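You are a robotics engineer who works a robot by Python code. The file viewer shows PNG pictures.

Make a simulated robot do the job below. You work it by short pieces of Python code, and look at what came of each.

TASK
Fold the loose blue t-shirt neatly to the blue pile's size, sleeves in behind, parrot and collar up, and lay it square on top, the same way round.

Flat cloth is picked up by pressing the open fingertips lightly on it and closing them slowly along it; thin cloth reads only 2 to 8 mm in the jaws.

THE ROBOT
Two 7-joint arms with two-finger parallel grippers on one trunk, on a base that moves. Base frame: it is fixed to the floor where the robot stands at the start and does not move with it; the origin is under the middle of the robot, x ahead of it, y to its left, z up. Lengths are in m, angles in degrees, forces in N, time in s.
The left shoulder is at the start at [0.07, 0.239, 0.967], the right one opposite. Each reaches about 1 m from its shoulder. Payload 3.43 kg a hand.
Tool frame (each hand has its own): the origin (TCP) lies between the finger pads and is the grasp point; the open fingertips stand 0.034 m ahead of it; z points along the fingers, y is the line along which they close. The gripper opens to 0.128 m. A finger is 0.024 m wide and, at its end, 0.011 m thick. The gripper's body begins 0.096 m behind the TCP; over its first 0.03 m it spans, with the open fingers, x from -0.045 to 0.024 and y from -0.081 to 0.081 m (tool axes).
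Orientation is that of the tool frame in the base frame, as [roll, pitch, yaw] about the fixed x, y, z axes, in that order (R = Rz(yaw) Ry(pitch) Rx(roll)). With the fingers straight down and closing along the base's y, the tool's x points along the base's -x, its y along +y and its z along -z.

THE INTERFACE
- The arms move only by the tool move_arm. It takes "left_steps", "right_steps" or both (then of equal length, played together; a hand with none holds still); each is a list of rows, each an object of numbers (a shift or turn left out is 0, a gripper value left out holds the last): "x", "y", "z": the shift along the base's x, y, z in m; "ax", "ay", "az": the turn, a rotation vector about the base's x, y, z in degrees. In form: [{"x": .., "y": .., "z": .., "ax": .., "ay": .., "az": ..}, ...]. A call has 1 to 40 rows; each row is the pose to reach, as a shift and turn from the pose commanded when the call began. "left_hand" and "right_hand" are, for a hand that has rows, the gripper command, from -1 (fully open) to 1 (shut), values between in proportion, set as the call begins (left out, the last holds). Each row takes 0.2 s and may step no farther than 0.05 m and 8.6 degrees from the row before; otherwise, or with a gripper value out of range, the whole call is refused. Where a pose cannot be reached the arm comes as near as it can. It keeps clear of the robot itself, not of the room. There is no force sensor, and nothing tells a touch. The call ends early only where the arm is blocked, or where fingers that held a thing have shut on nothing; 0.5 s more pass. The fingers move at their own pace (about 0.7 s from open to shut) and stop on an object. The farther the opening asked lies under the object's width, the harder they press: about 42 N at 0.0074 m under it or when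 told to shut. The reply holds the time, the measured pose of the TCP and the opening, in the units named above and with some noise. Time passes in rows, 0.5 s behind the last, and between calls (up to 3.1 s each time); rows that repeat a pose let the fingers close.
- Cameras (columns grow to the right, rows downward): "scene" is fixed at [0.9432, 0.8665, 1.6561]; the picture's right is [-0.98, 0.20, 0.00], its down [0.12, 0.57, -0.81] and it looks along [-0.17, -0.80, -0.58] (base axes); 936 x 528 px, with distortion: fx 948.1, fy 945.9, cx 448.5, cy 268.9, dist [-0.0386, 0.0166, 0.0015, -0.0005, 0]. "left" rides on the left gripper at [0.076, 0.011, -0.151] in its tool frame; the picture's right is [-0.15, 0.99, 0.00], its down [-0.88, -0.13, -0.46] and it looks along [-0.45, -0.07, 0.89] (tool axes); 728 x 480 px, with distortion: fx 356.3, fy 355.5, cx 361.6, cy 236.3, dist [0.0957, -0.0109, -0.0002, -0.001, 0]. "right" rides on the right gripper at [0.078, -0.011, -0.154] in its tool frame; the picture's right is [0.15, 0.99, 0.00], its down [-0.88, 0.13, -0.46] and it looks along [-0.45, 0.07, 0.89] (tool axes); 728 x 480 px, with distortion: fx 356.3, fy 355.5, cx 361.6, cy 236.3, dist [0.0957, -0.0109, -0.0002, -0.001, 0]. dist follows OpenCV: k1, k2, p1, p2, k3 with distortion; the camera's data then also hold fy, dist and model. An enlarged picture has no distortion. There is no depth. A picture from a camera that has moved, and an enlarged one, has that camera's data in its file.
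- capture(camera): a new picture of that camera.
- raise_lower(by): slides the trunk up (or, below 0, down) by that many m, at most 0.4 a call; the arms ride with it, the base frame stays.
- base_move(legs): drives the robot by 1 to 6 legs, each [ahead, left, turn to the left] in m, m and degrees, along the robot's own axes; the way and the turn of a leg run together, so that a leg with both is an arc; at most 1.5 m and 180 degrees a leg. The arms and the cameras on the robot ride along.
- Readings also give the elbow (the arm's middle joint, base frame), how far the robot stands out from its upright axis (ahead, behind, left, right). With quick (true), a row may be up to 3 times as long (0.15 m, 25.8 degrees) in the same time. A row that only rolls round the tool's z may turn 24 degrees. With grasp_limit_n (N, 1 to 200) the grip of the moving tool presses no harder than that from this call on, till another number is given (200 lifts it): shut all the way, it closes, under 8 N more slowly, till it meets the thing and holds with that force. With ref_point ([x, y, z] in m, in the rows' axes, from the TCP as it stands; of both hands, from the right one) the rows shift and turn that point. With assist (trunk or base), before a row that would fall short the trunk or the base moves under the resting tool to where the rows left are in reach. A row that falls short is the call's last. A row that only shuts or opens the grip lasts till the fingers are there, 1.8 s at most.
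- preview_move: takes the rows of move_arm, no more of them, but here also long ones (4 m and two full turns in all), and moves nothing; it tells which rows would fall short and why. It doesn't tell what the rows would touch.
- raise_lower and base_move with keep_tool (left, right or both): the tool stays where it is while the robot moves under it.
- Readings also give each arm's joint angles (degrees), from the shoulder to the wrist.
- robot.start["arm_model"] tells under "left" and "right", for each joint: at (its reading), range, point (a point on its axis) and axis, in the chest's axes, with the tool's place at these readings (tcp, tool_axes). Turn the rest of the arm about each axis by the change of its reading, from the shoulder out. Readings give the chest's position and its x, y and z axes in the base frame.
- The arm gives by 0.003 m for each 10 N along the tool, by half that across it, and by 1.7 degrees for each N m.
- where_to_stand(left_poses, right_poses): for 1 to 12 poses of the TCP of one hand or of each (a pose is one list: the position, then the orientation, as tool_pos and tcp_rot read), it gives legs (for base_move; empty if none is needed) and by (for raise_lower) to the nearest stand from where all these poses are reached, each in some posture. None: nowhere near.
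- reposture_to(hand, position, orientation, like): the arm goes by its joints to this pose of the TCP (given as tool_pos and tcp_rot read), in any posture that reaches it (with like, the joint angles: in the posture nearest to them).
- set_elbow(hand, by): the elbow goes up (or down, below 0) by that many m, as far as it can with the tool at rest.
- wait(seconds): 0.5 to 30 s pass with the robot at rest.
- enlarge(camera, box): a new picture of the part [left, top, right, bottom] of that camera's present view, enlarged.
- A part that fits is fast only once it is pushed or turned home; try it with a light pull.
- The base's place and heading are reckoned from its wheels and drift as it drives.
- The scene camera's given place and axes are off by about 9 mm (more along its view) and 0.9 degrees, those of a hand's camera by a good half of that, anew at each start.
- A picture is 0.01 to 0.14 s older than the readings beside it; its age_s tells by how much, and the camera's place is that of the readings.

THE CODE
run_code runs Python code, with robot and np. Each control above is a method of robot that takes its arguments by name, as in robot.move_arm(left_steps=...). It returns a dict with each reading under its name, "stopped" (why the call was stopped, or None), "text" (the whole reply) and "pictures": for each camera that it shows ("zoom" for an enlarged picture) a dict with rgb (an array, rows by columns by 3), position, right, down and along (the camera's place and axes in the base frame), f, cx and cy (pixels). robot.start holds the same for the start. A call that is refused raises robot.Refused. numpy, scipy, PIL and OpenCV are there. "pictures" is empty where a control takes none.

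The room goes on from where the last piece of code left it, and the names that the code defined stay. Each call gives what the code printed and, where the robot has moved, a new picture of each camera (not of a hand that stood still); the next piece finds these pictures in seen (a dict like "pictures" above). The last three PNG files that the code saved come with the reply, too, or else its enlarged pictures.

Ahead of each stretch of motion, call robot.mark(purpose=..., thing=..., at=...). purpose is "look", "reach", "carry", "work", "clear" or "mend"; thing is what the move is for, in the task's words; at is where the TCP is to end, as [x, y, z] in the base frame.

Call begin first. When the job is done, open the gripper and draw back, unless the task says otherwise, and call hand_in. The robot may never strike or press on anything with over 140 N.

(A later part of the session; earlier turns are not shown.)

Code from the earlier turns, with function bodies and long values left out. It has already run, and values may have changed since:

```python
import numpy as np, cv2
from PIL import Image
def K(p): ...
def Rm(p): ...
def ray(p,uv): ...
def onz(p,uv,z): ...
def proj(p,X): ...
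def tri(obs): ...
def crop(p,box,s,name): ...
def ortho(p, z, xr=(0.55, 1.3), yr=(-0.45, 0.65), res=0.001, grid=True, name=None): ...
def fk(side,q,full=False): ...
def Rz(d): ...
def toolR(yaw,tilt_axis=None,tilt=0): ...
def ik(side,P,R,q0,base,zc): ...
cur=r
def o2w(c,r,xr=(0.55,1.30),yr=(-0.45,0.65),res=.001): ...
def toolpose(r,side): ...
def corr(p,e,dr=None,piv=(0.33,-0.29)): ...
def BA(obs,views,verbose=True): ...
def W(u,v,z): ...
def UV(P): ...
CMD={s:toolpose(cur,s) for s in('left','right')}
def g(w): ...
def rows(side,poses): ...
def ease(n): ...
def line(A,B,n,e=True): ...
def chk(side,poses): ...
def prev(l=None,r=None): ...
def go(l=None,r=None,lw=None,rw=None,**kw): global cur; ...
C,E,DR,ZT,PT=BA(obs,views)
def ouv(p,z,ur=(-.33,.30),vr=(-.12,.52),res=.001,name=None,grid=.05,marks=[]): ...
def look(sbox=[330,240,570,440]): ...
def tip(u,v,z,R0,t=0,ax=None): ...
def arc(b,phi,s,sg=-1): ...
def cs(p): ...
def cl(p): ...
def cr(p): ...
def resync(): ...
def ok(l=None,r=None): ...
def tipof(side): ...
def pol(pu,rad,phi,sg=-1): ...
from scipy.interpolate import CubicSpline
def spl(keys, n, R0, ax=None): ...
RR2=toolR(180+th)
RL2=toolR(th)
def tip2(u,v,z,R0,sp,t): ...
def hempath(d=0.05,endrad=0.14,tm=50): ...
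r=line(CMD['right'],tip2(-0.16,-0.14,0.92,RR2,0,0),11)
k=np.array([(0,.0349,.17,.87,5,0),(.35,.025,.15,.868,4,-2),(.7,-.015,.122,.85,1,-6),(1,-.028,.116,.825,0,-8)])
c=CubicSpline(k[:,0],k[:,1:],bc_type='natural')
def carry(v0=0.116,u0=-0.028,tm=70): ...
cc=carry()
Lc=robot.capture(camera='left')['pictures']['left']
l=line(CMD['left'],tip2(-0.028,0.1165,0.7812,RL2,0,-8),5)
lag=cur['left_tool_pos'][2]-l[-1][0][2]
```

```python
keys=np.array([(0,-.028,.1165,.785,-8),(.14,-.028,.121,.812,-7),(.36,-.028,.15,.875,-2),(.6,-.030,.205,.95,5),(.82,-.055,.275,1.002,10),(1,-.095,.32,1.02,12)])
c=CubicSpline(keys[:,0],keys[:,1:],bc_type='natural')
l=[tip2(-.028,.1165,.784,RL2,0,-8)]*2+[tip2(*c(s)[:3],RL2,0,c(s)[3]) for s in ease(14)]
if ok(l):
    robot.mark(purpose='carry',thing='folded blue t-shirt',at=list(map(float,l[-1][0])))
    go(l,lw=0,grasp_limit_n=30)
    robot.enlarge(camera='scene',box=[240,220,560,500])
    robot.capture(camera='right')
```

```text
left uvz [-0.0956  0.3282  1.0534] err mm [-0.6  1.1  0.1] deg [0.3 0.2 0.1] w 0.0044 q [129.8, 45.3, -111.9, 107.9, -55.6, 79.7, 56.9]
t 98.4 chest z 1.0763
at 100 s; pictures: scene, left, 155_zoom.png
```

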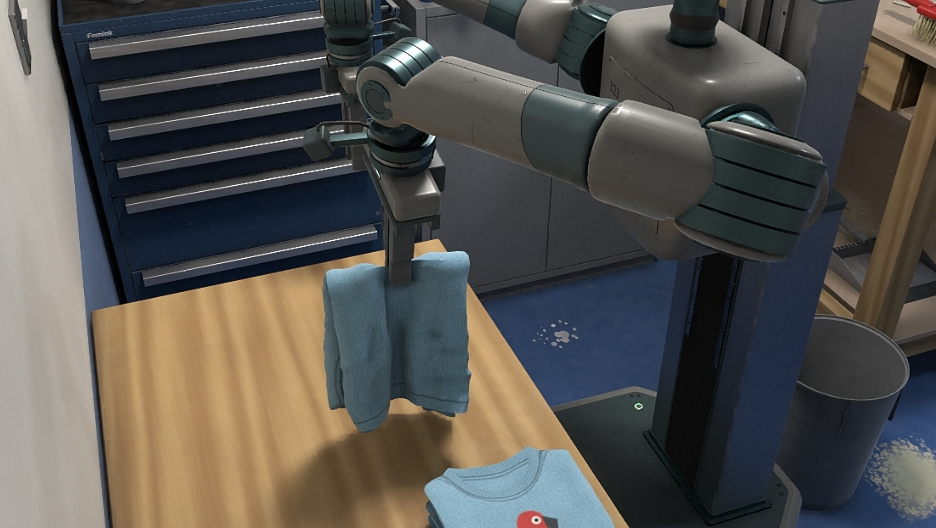

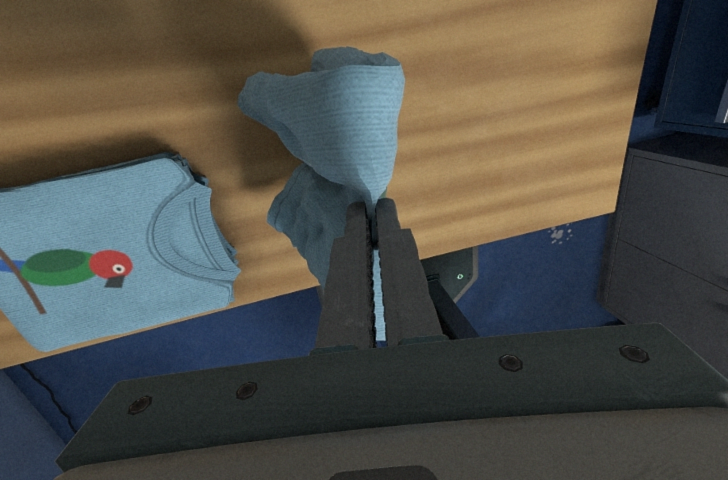

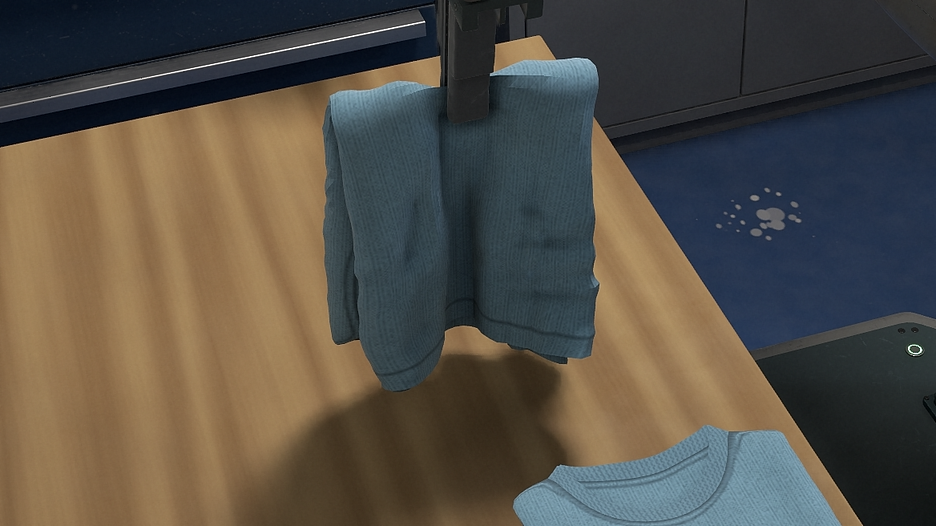

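```python
Ld=robot.capture(camera='left')['pictures']['left'];Sd=robot.capture(camera='scene')['pictures']['scene'];Rd=robot.capture(camera='right')['pictures']['right']
for n,o in dict(hemfar=[(cl(Ld),(241,100)),(cs(Sd),(365,431))],hemnear=[(cl(Ld),(268,220)),(cs(Sd),(466,410))],shfar=[(cl(Ld),(314,56)),(cs(Sd),(331,408))],topfar=[(cl(Ld),(400,66)),(cs(Sd),(327,272))],eye=[(cl(Ld),(118.5,269)),(cs(Sd),(536.5,520.3)),(C['L0'],(346,189.2))],tipnear=[(cl(Ld),(240,273)),(cs(Sd),(526.5,447))]).items():
    X,e=tri(o);print(n,UV(X),e)
ouv(cl(Ld),0.829,ur=(-.3,.05),vr=(.25,.75),res=.0006,name='a.png')
Image.fromarray(Rd['rgb']).save('b.png')
```

```text
hemfar [-0.0278  0.3963  0.856 ] [0.0019, 0.0019]
hemnear [-0.1472  0.4046  0.8564] [0.0027, 0.0027]
shfar [-0.0029  0.3242  0.8363] [0.0022, 0.0022]
topfar [-0.0163  0.3017  1.0257] [0.0006, 0.0006]
eye [-0.1735  0.5664  0.8299] [0.001, 0.001, 0.0004]
tipnear [-0.2108  0.4562  0.8255] [0.0031, 0.0031]
at 100 s; pictures: a.png, b.png
```

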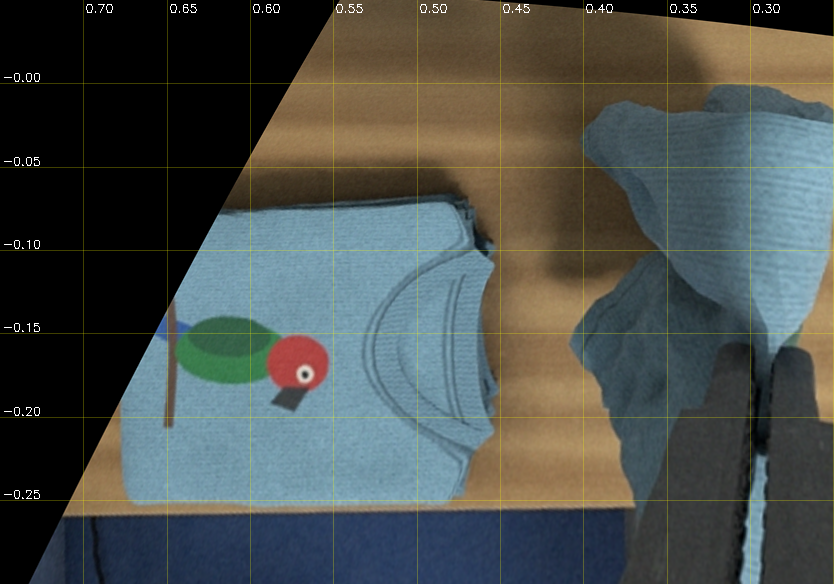

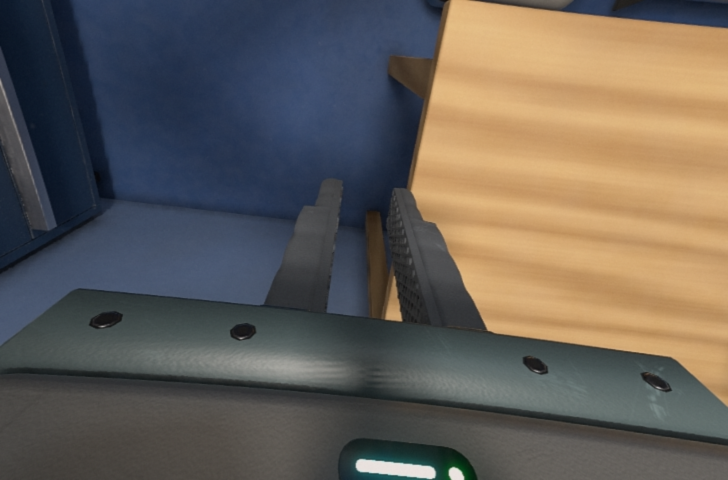

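```python
keys=np.array([(0,-.095,.32,1.02,12),(.18,-.15,.322,1.003,20),(.32,-.165,.352,.974,28),(.45,-.165,.41,.955,36),(.62,-.165,.49,.943,46),(.78,-.165,.56,.922,57),(.92,-.165,.605,.895,66),(1,-.165,.622,.882,70)])
cl_=CubicSpline(keys[:,0],keys[:,1:],bc_type='natural')
def lay(s):
    u,v,z,t=cl_(s); return tip2(max(u,-.165),v,z,RL2,0,t)
l=[lay(s) for s in ease(17)*0.68]
if ok(l):
    robot.mark(purpose='carry',thing='folded blue t-shirt, onto the blue pile',at=list(map(float,l[-1][0])))
    go(l)
    robot.enlarge(camera='scene',box=[380,330,680,528])
```

```text
left uvz [-0.165   0.5438  0.9591] err mm [-0.   0.2  0.3] deg [ 0.2  0.1 -0.1] w 0.0041 q [113.4, 85.8, -109.5, 102.1, -39.5, 79.9, 13.3]
t 105.0 chest z 1.0772
at 105 s; pictures: scene, left, 163_zoom.png
```

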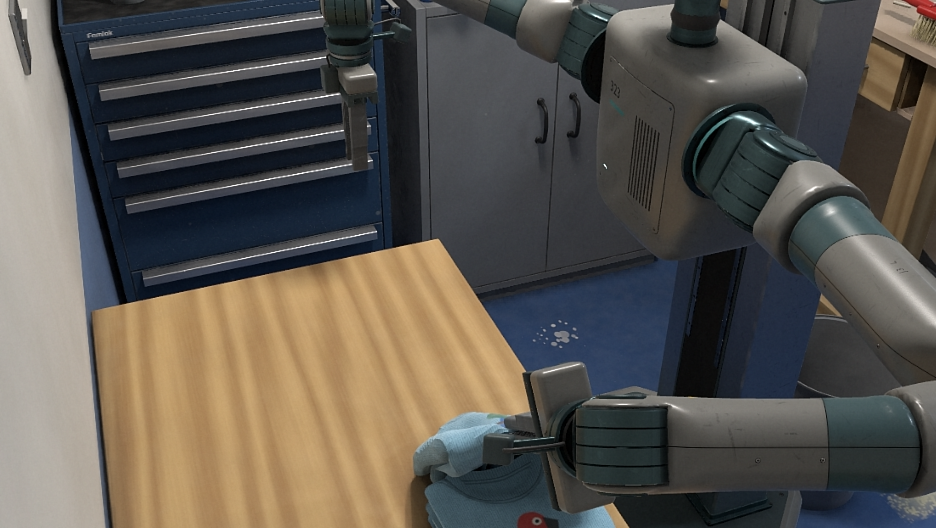

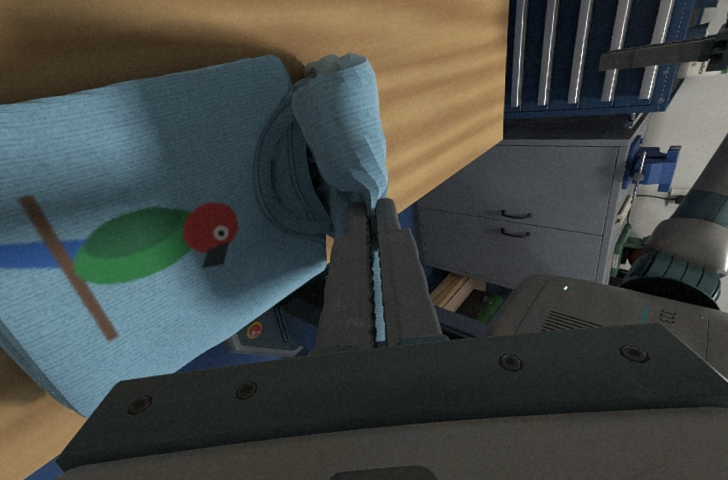

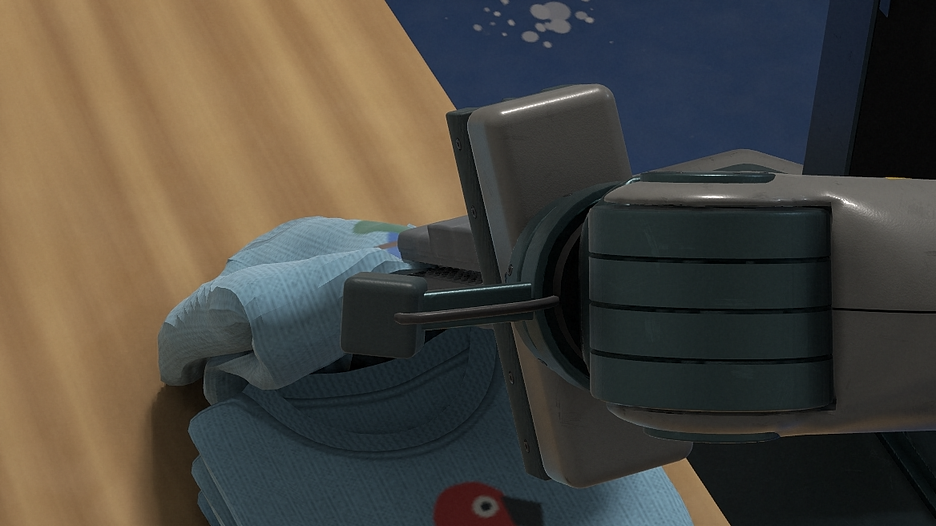

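```python
l=[lay(0.68+0.32*s) for s in ease(10)]
if ok(l):
    robot.mark(purpose='carry',thing='folded blue t-shirt, onto the blue pile',at=list(map(float,l[-1][0])))
    go(l)
    robot.enlarge(camera='scene',box=[380,370,640,528])
    Le=robot.capture(camera='left')['pictures']['left'];Se=robot.capture(camera='scene')['pictures']['scene']
```

```text
left uvz [-0.1651  0.6544  0.8934] err mm [-0.1  0.4 -0.2] deg [ 0.2  0.  -0.1] w 0.0041 q [100.9, 82.8, -120.1, 73.3, -15.5, 93.4, -20.9]
t 107.6 chest z 1.0781
at 109 s; pictures: scene, left, 167_zoom.png
```

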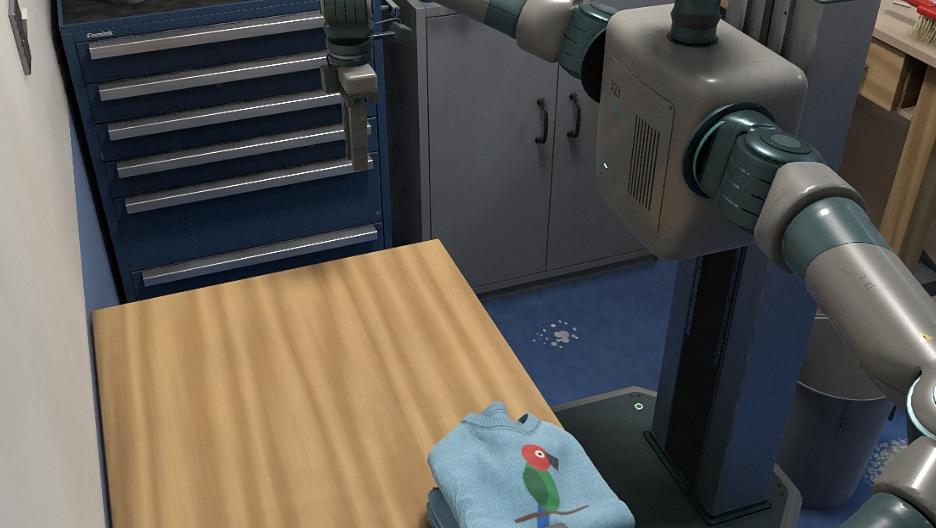

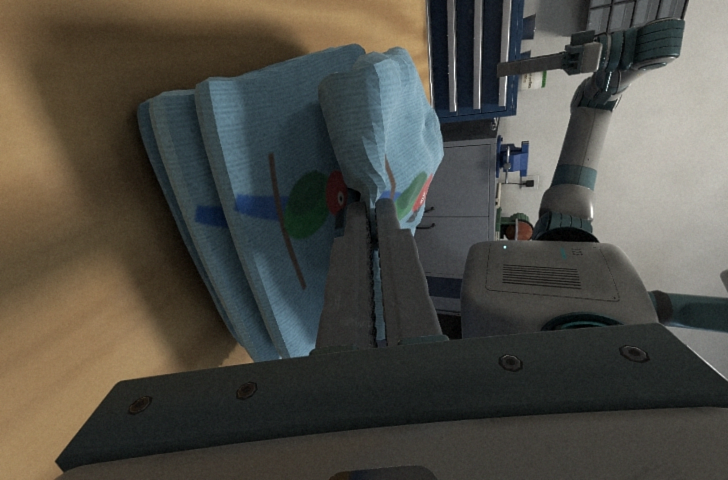

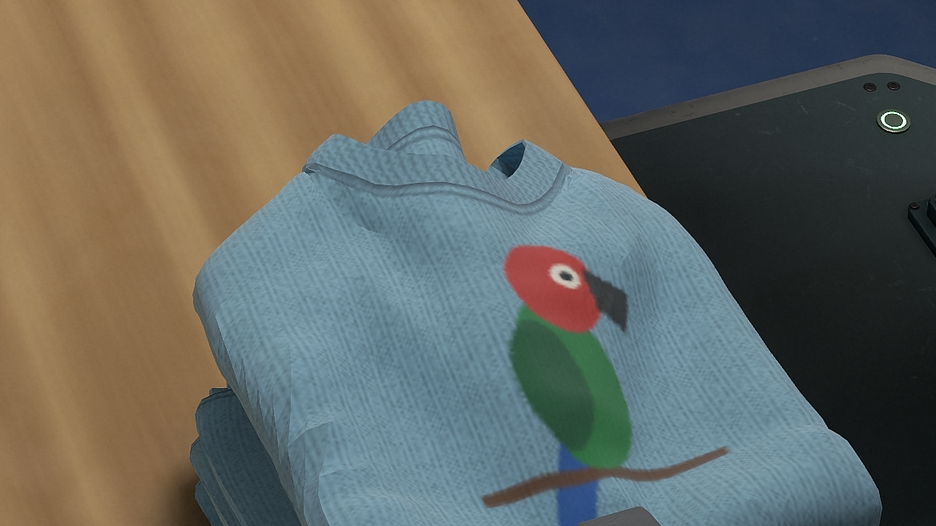

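```python
zL=robot.enlarge(camera='left',box=[290,30,470,250])['pictures']['zoom']
for n,o in dict(eye=[(cl(Le),(426,195)),(cs(Se),(538.5,453.5))],perchfar=[(cl(Le),(387,158)),(cs(Se),(515,520))]).items():
    X,e=tri(o);print(n,UV(X),e)
for z in(.83,.85,.87,.89): print(z,[UV(onz(cs(Se),uv,z))[:2] for uv in [(498,402),(472,412),(527,414),(428,457),(562,427),(634,520)]])
```

```text
eye [-0.1883  0.5287  0.8912] [0.0003, 0.0003]
perchfar [-0.1328  0.6007  0.885 ] [0.0017, 0.0017]
0.83 [array([-0.2025,  0.3779]), array([-0.1654,  0.3836]), array([-0.2283,  0.4101]), array([-0.09  ,  0.4372]), array([-0.2596,  0.4455]), array([-0.2733,  0.6033])]
0.85 [array([-0.1942,  0.3974]), array([-0.158 ,  0.4031]), array([-0.2194,  0.4289]), array([-0.0844,  0.4553]), array([-0.2499,  0.4635]), array([-0.2633,  0.6174])]
0.87 [array([-0.1859,  0.417 ]), array([-0.1506,  0.4225]), array([-0.2105,  0.4477]), array([-0.0789,  0.4734]), array([-0.2402,  0.4814]), array([-0.2533,  0.6315])]
0.89 [array([-0.1776,  0.4366]), array([-0.1432,  0.4419]), array([-0.2016,  0.4665]), array([-0.0733,  0.4915]), array([-0.2305,  0.4993]), array([-0.2433,  0.6456])]
at 113 s; pictures: 171_zoom.png
```

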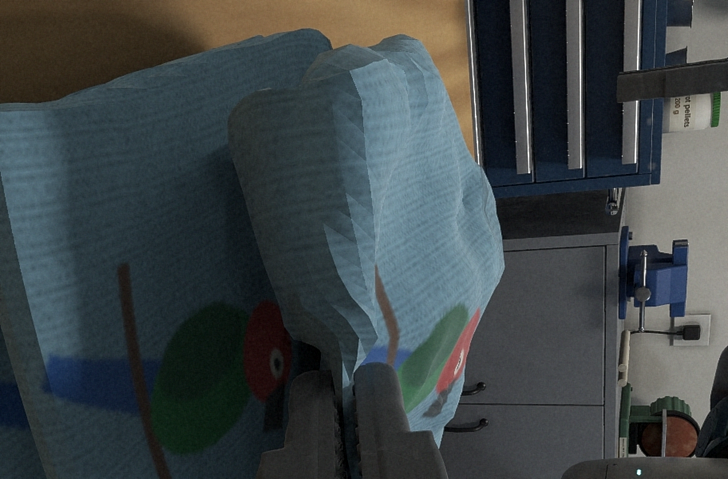

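```python
r=line(CMD['right'],tip2(-0.115,0.33,0.85,RR2,0,-62),15)
if ok(None,r):
    robot.mark(purpose='look',thing='folded blue t-shirt, collar end',at=list(map(float,r[-1][0])))
    go(None,r,rw=0.09)
    Rf=robot.capture(camera='right')['pictures']['right']
    p=proj(cr(Rf),W(-.163,.46,.86))[0];print(p)
    robot.enlarge(camera='right',box=[int(p[0]-150),int(max(0,p[1]-130)),int(p[0]+150),int(max(0,p[1]-130)+260)])
```

```text
right uvz [-0.1154  0.3002  0.8652] err mm [-0.4  0.2 -0.8] deg [-0.1 -0.1 -0.1] w 0.0899 q [74.5, 21.4, -86.3, 109.5, -99.7, 30.9, -95.5]
t 121.3 chest z 1.0767
[460.148  108.9403]
at 122 s; pictures: scene, right, 175_zoom.png
```

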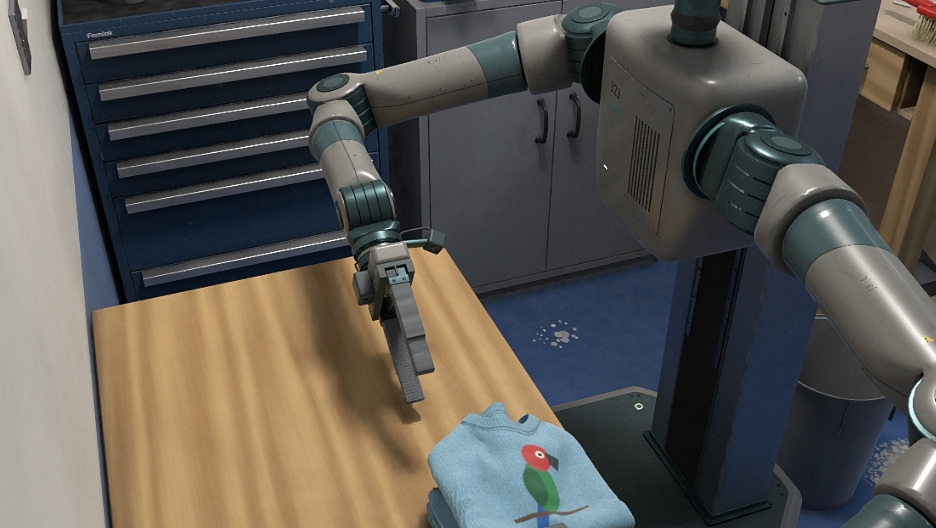

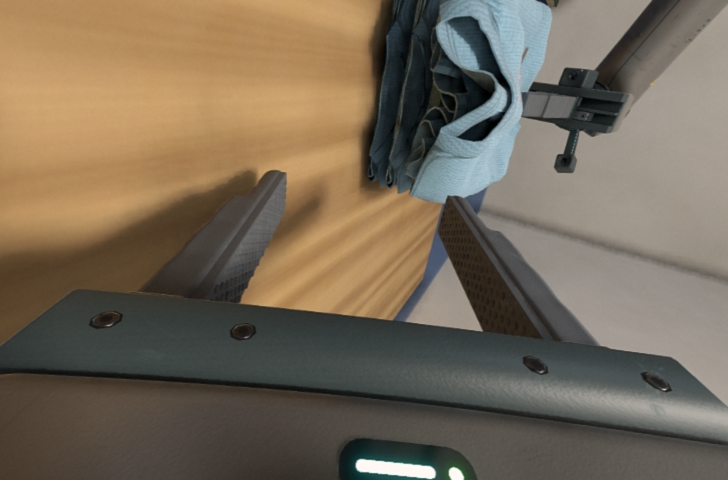

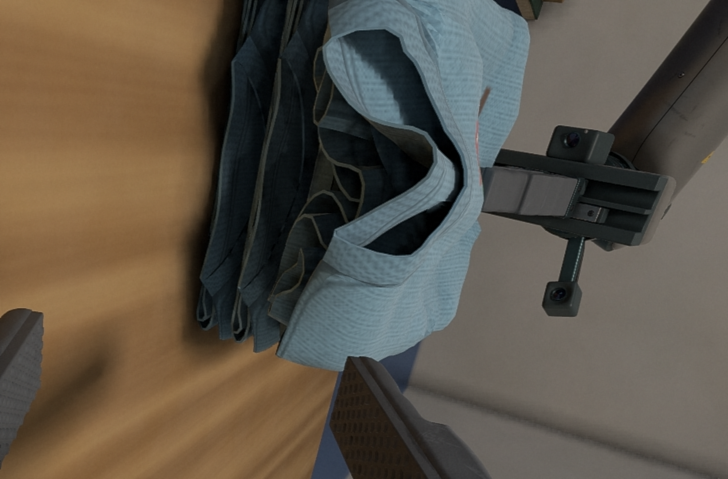

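```python
zR=robot.enlarge(camera='right',box=[370,0,570,215])['pictures']['zoom']
im=Image.fromarray(zR['rgb']).rotate(90,expand=True); im=im.resize((im.width*2,im.height*2),Image.LANCZOS)
a=np.array(im).astype(float)/255; Image.fromarray((a**0.7*255).astype('u1')).save('a.png')
for n,o in dict(backarch=[(cr(Rf),(508,98)),(cs(Se),(498,402))],tipfar=[(cr(Rf),(441,133)),(cs(Se),(472,412))]).items():
    X,e=tri(o);print(n,UV(X),e)
```

```text
backarch [-0.1764  0.4404  0.894 ] [0.0004, 0.0004]
tipfar [-0.1515  0.4144  0.8617] [0.0021, 0.0021]
at 122 s; pictures: a.png
```

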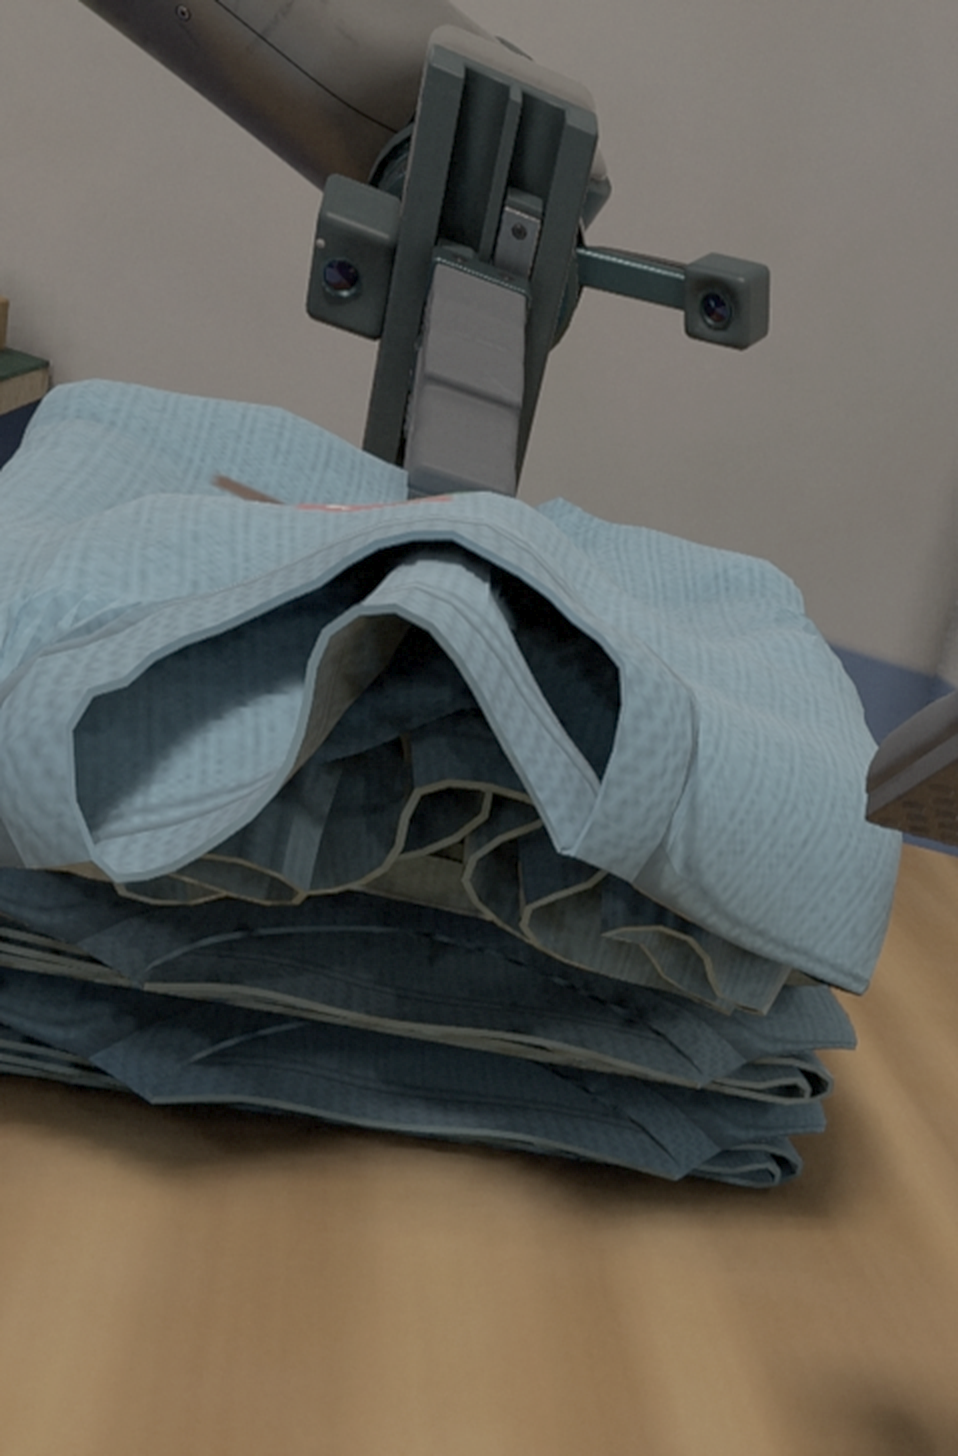

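```python
l=[tip2(-.165,v,z,RL2,0,t) for v,z,t in [(.629,.879,71),(.641,.873,72),(.654,.867,73),(.664,.862,74),(.670,.859,75),(.670,.857,75),(.666,.856,75),(.661,.856,75),(.657,.856,75)]]
if ok(l):
    robot.mark(purpose='carry',thing='folded blue t-shirt, onto the blue pile',at=list(map(float,l[-1][0])))
    go(l)
def endview(name='a.png',box=[370,0,570,215]):
    zR=robot.enlarge(camera='right',box=box)['pictures']['zoom']
    im=Image.fromarray(zR['rgb']).rotate(90,expand=True); im=im.resize((int(im.width*1.6),int(im.height*1.6)),Image.LANCZOS)
    a=np.array(im).astype(float)/255; Image.fromarray((a**0.7*255).astype('u1')).save(name); return zR
endview()
Image.fromarray(robot.enlarge(camera='scene',box=[380,370,640,528])['pictures']['zoom']['rgb']).save('b.png')
```

```text
left uvz [-0.1649  0.6903  0.8646] err mm [ 0.1  0.4 -0.2] deg [ 0.1 -0.1 -0.1] w 0.0041 q [91.8, 78.1, -121.1, 60.2, -7.3, 101.9, -30.6]
t 123.9 chest z 1.0767
at 126 s; pictures: scene, left, a.png, b.png
```

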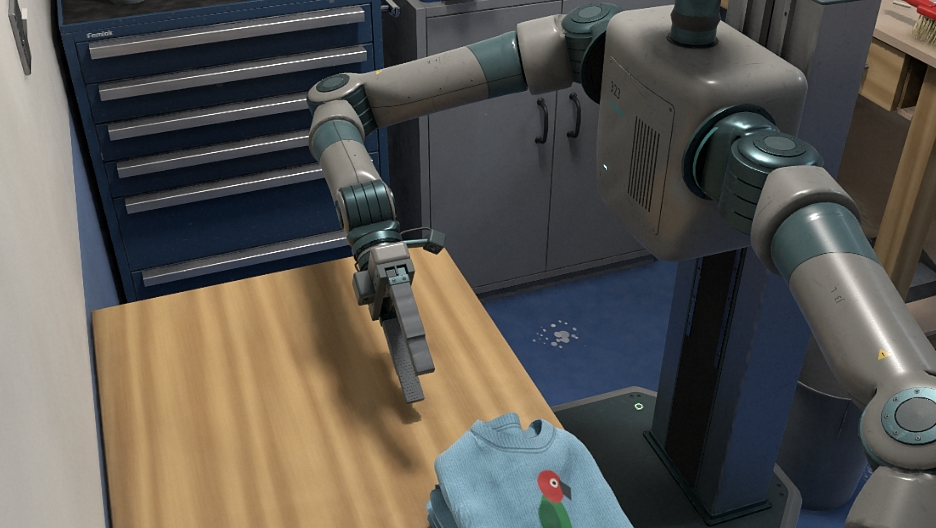

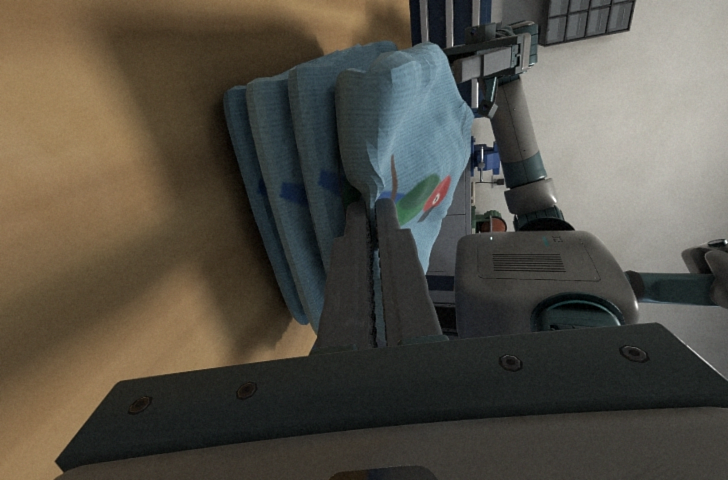

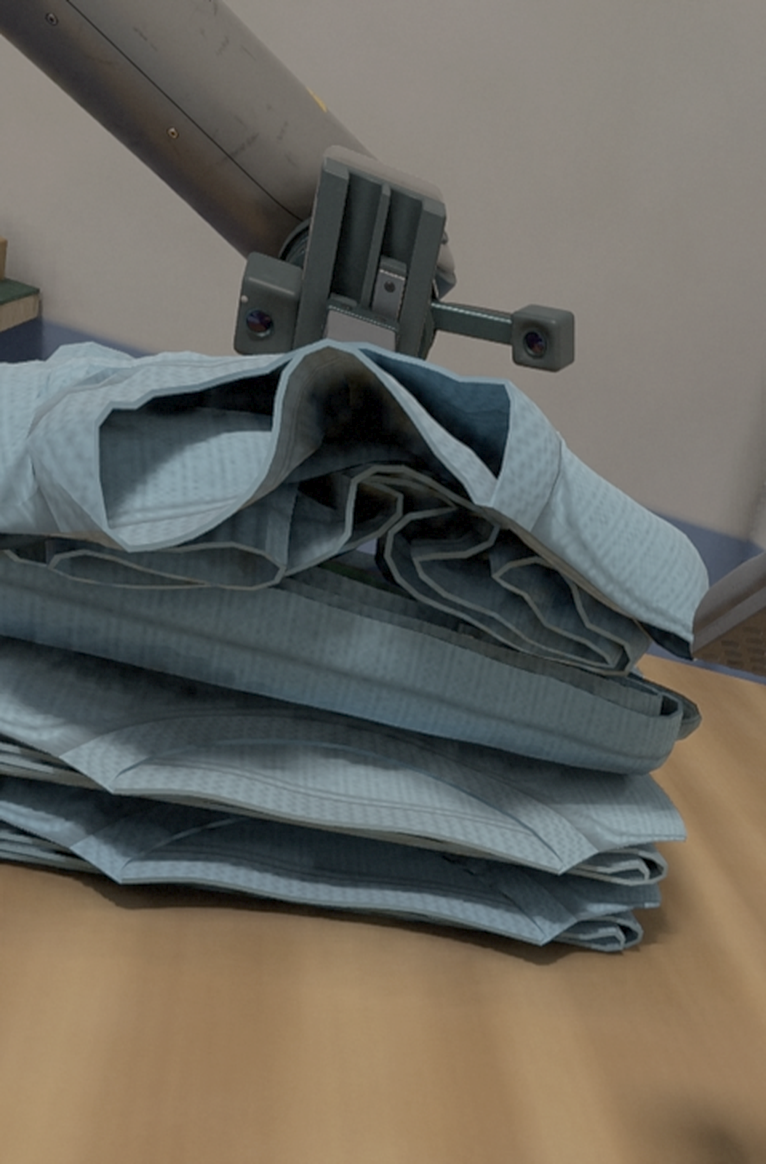

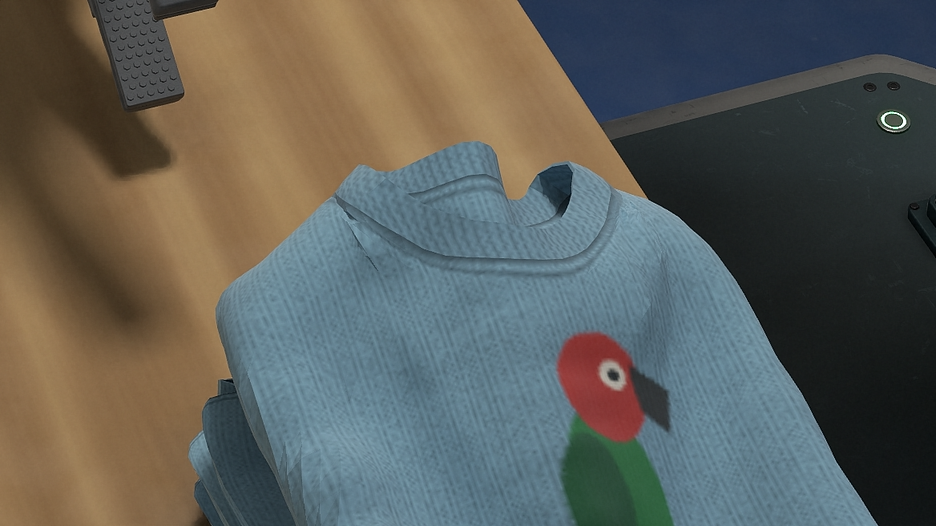

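```python
keys=np.array([(0,-.165,.657,.856,75),(.16,-.165,.618,.872,70),(.34,-.165,.56,.915,58),(.52,-.165,.495,.965,44),(.68,-.16,.435,1.01,30),(.84,-.125,.385,1.045,17),(1,-.07,.36,1.04,5)])
c=CubicSpline(keys[:,0],keys[:,1:],bc_type='natural')
l=[tip2(*c(s)[:3],RL2,0,c(s)[3]) for s in ease(20)]
r=line(CMD['right'],tip2(-0.17,-0.02,0.93,RR2,0,-25),13); r+=[r[-1]]*7
if ok(l,r):
    robot.mark(purpose='mend',thing='folded blue t-shirt, lift it off the pile',at=list(map(float,l[-1][0])))
    go(l,r)
    robot.enlarge(camera='scene',box=[280,230,640,528])
    robot.enlarge(camera='left',box=[0,100,300,380])
```

```text
left uvz [-0.0703  0.3634  1.0741] err mm [-0.3  0.5  0.2] deg [ 0.2  0.  -0.1] w 0.0041 q [126.9, 44.3, -106.4, 101.0, -60.2, 91.2, 54.5]
right uvz [-0.17   -0.0337  0.9604] err mm [-0.   0.7 -0.4] deg [-0.1 -0.  -0.3] w 0.0899 q [101.3, 54.2, -86.0, 128.0, -70.2, 72.1, -105.9]
t 131.6 chest z 1.0759
at 132 s; pictures: scene, right, left, 185_zoom.png, 186_zoom.png
```

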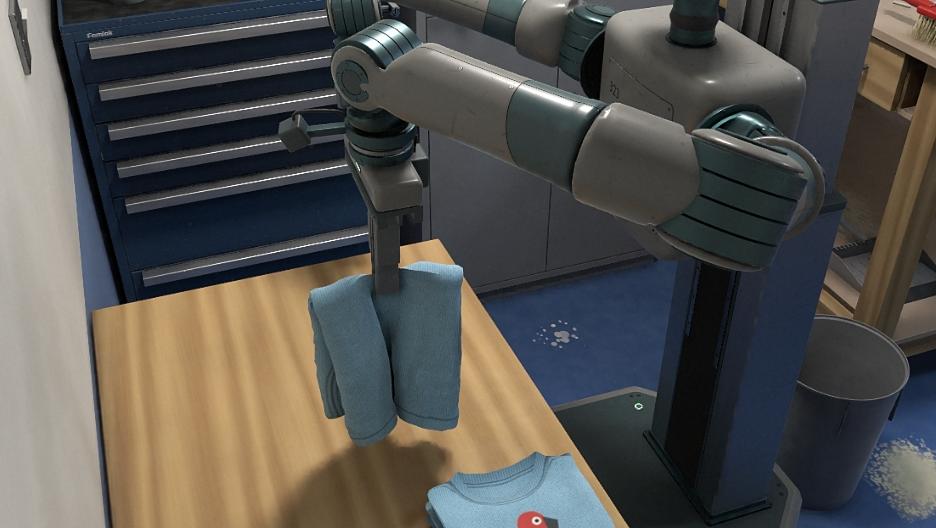

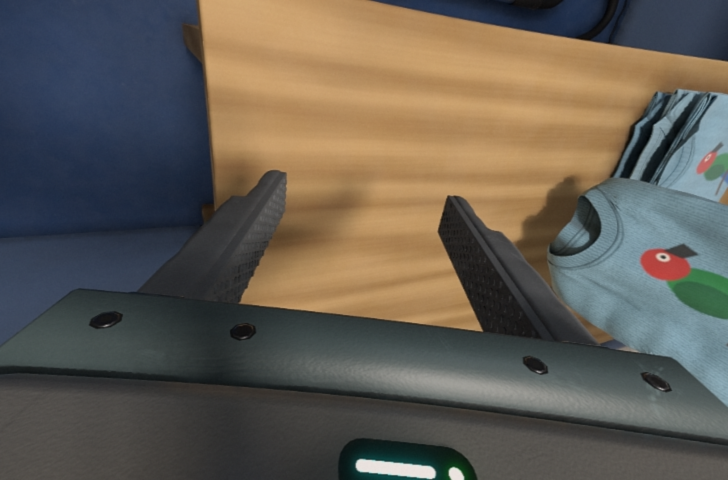

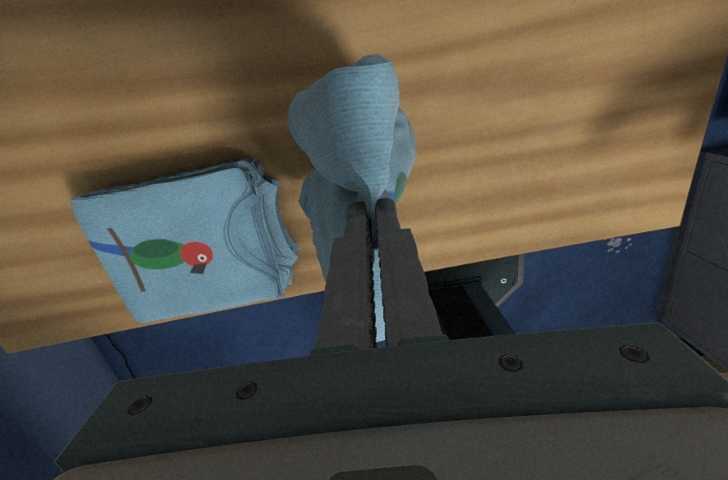

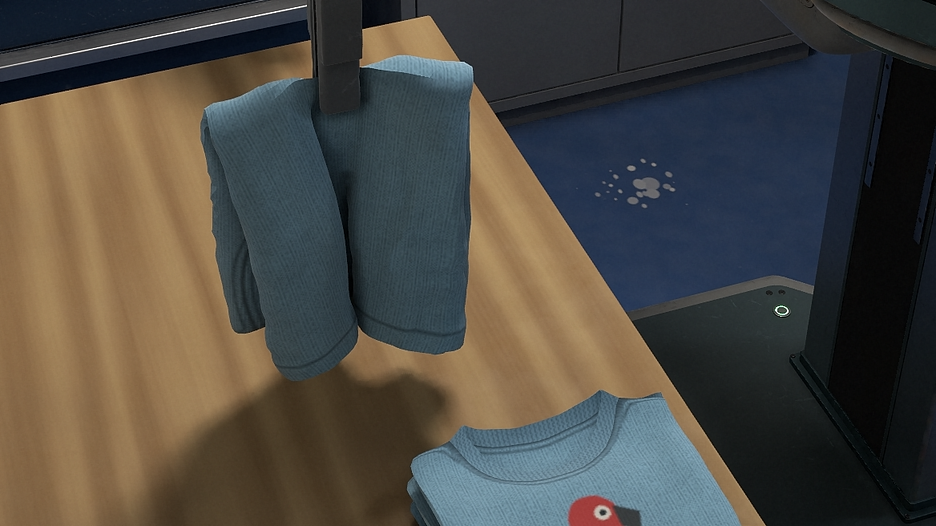

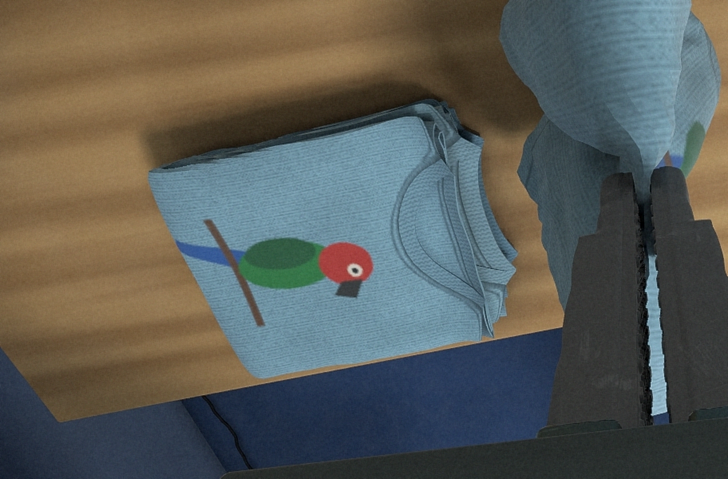

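```python
Lg=robot.capture(camera='left')['pictures']['left'];Sg=robot.capture(camera='scene')['pictures']['scene'];Rg=robot.capture(camera='right')['pictures']['right']
print(tipof('left'),tipof('right'))
for n,o in dict(eye=[(cl(Lg),(202.5,258)),(cs(Sg),(537,521))],packeye=[(cr(Rg),(662,258.5))],).items():
    if len(o)>1: X,e=tri(o);print(n,UV(X),e)
print('tip near',UV(tri([(cs(Sg),(537,452)),(cr(Rg),(686,108))])[0]))
ouv(cl(Lg),0.831,ur=(-.3,.05),vr=(.25,.75),res=.0006,name='a.png')
zR=robot.enlarge(camera='right',box=[530,70,728,350])['pictures']['zoom']
im=Image.fromarray(zR['rgb']).rotate(90,expand=True); im=im.resize((int(im.width*1.8),int(im.height*1.8)),Image.LANCZOS); im.save('b.png')
```

```text
[-0.07  0.36  1.04] [-0.17 -0.02  0.93]
eye [-0.174   0.5675  0.8295] [0.0011, 0.0011]
tip near [-0.2253  0.467   0.8234]
at 132 s; pictures: a.png, b.png
```

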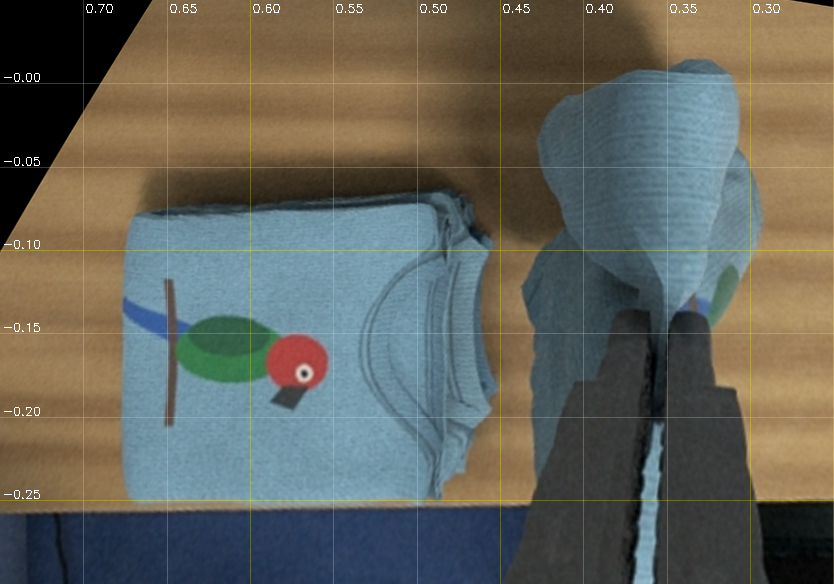

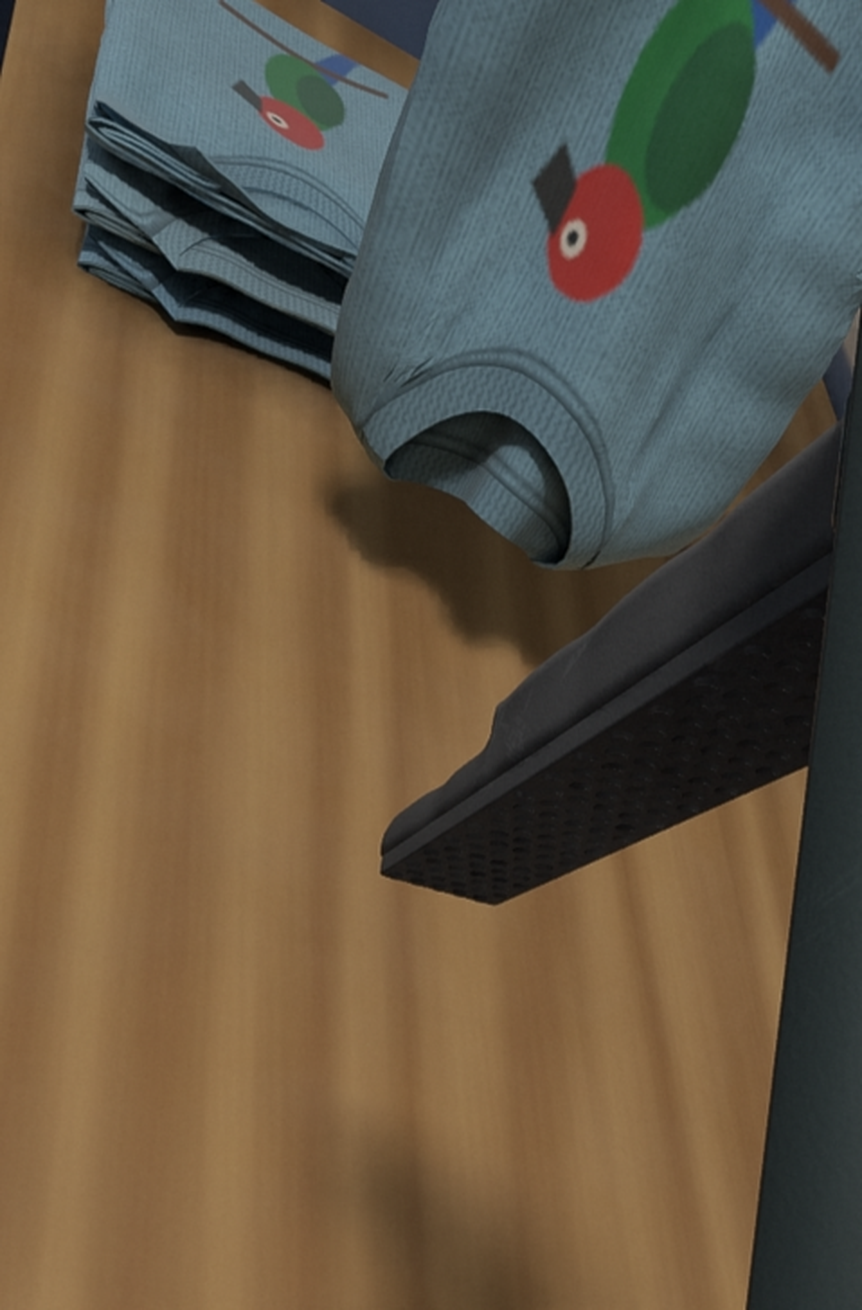

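```python
keys=np.array([(0,-.07,.36,1.04,5),(.2,-.042,.338,.995,-2),(.38,-.036,.293,.958,-10),(.62,-.035,.222,.897,-20),(.84,-.035,.163,.836,-29),(1,-.035,.138,.800,-34)])
c=CubicSpline(keys[:,0],keys[:,1:],bc_type='natural')
l=[tip2(*c(s)[:3],RL2,0,c(s)[3]) for s in ease(17)]
r=line(CMD['right'],tip2(-0.19,-0.2,0.93,RR2,0,0),9); r+=[r[-1]]*8
if ok(l,r):
    robot.mark(purpose='mend',thing='folded blue t-shirt, lay it on the table to spread',at=list(map(float,l[-1][0])))
    go(l,r,rw=0.03)
    robot.enlarge(camera='scene',box=[230,300,470,480])
```

```text
left uvz [-0.0351  0.118   0.8284] err mm [-0.1 -1.   0.2] deg [0.1 0.1 0.1] w 0.0041 q [105.5, -8.4, -122.5, 76.0, -73.1, 94.7, 75.5]
right uvz [-0.1907 -0.2003  0.9638] err mm [-0.7 -0.3 -0.2] deg [ 0.1  0.1 -0.1] w 0.03 q [108.4, 64.0, -89.6, 128.7, -73.1, 98.0, -114.1]
t 136.2 chest z 1.0771
at 137 s; pictures: scene, right, left, 194_zoom.png
```

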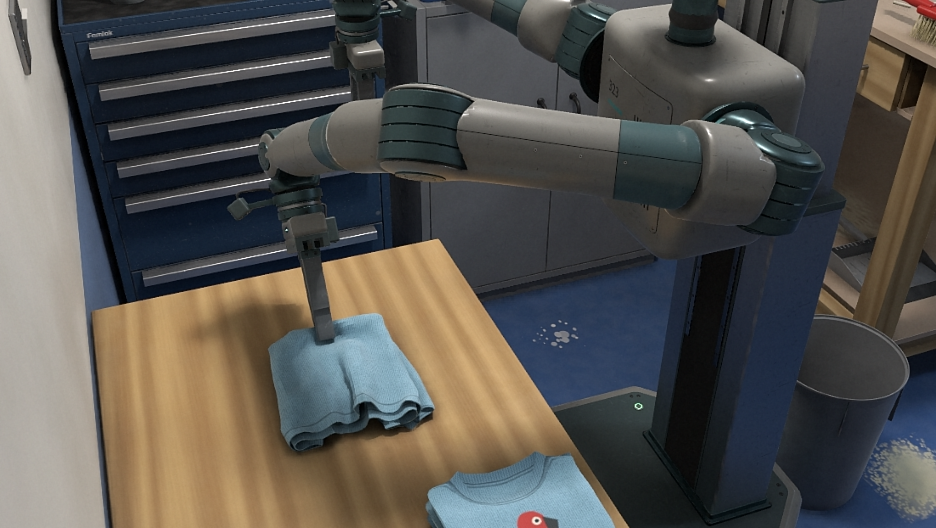

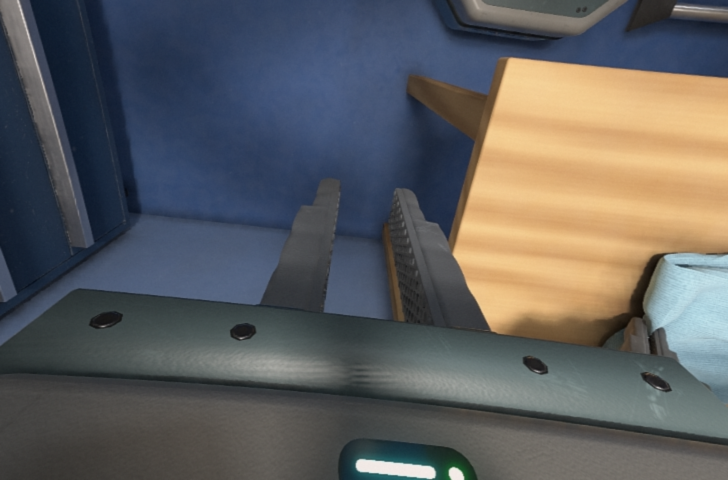

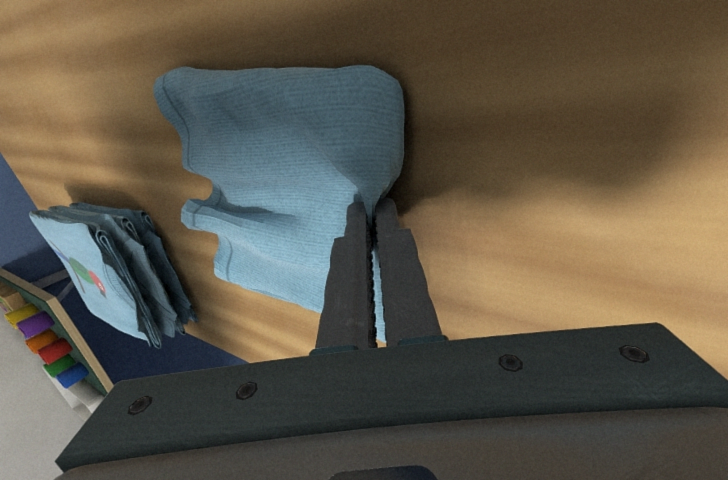

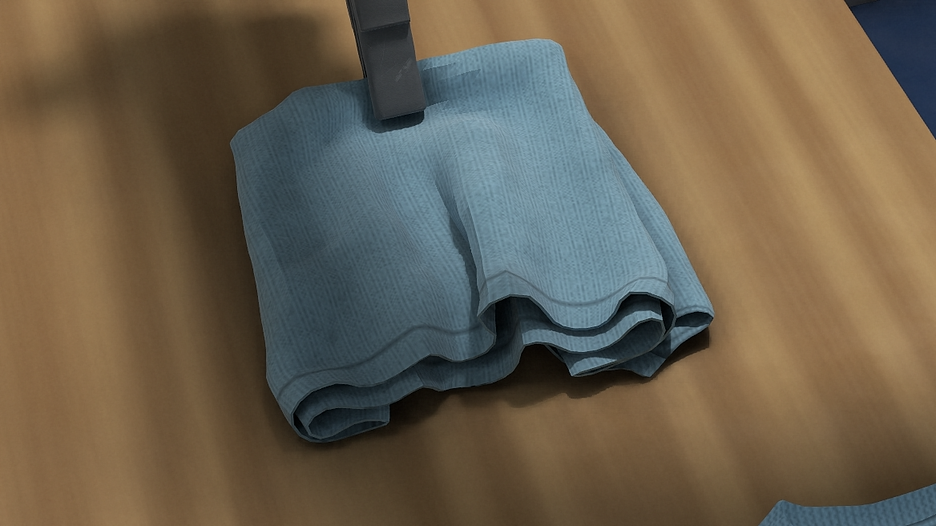

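```python
keys=np.array([(0,-.035,.138,.800,-34),(.2,-.035,.118,.818,-32),(.45,-.035,.12,.865,-18),(.75,-.035,.22,.90,3),(1,-.035,.33,.90,18)])
c=CubicSpline(keys[:,0],keys[:,1:],bc_type='natural')
l=[CMD['left']]+[tip2(*c(s)[:3],RL2,0,c(s)[3]) for s in np.arange(1,13)/12]
if ok(l):
    robot.mark(purpose='mend',thing='folded blue t-shirt, let go and go to its open end',at=list(map(float,l[-1][0])))
    go(l,lw=0.03)
    Lh=robot.capture(camera='left')['pictures']['left'];Sh=robot.capture(camera='scene')['pictures']['scene']
    Image.fromarray(robot.enlarge(camera='scene',box=[230,300,470,480])['pictures']['zoom']['rgb']).save('a.png')
    ouv(cl(Lh),0.795,ur=(-.2,.12),vr=(.05,.42),res=.0005,name='b.png')
```

```text
left uvz [-0.0351  0.3405  0.9318] err mm [-0.1 -0.  -0.5] deg [ 0.1  0.  -0. ] w 0.03 q [109.5, 48.6, -105.4, 103.1, -66.5, 72.5, 50.6]
t 141.0 chest z 1.0767
at 141 s; pictures: scene, left, a.png, b.png
```

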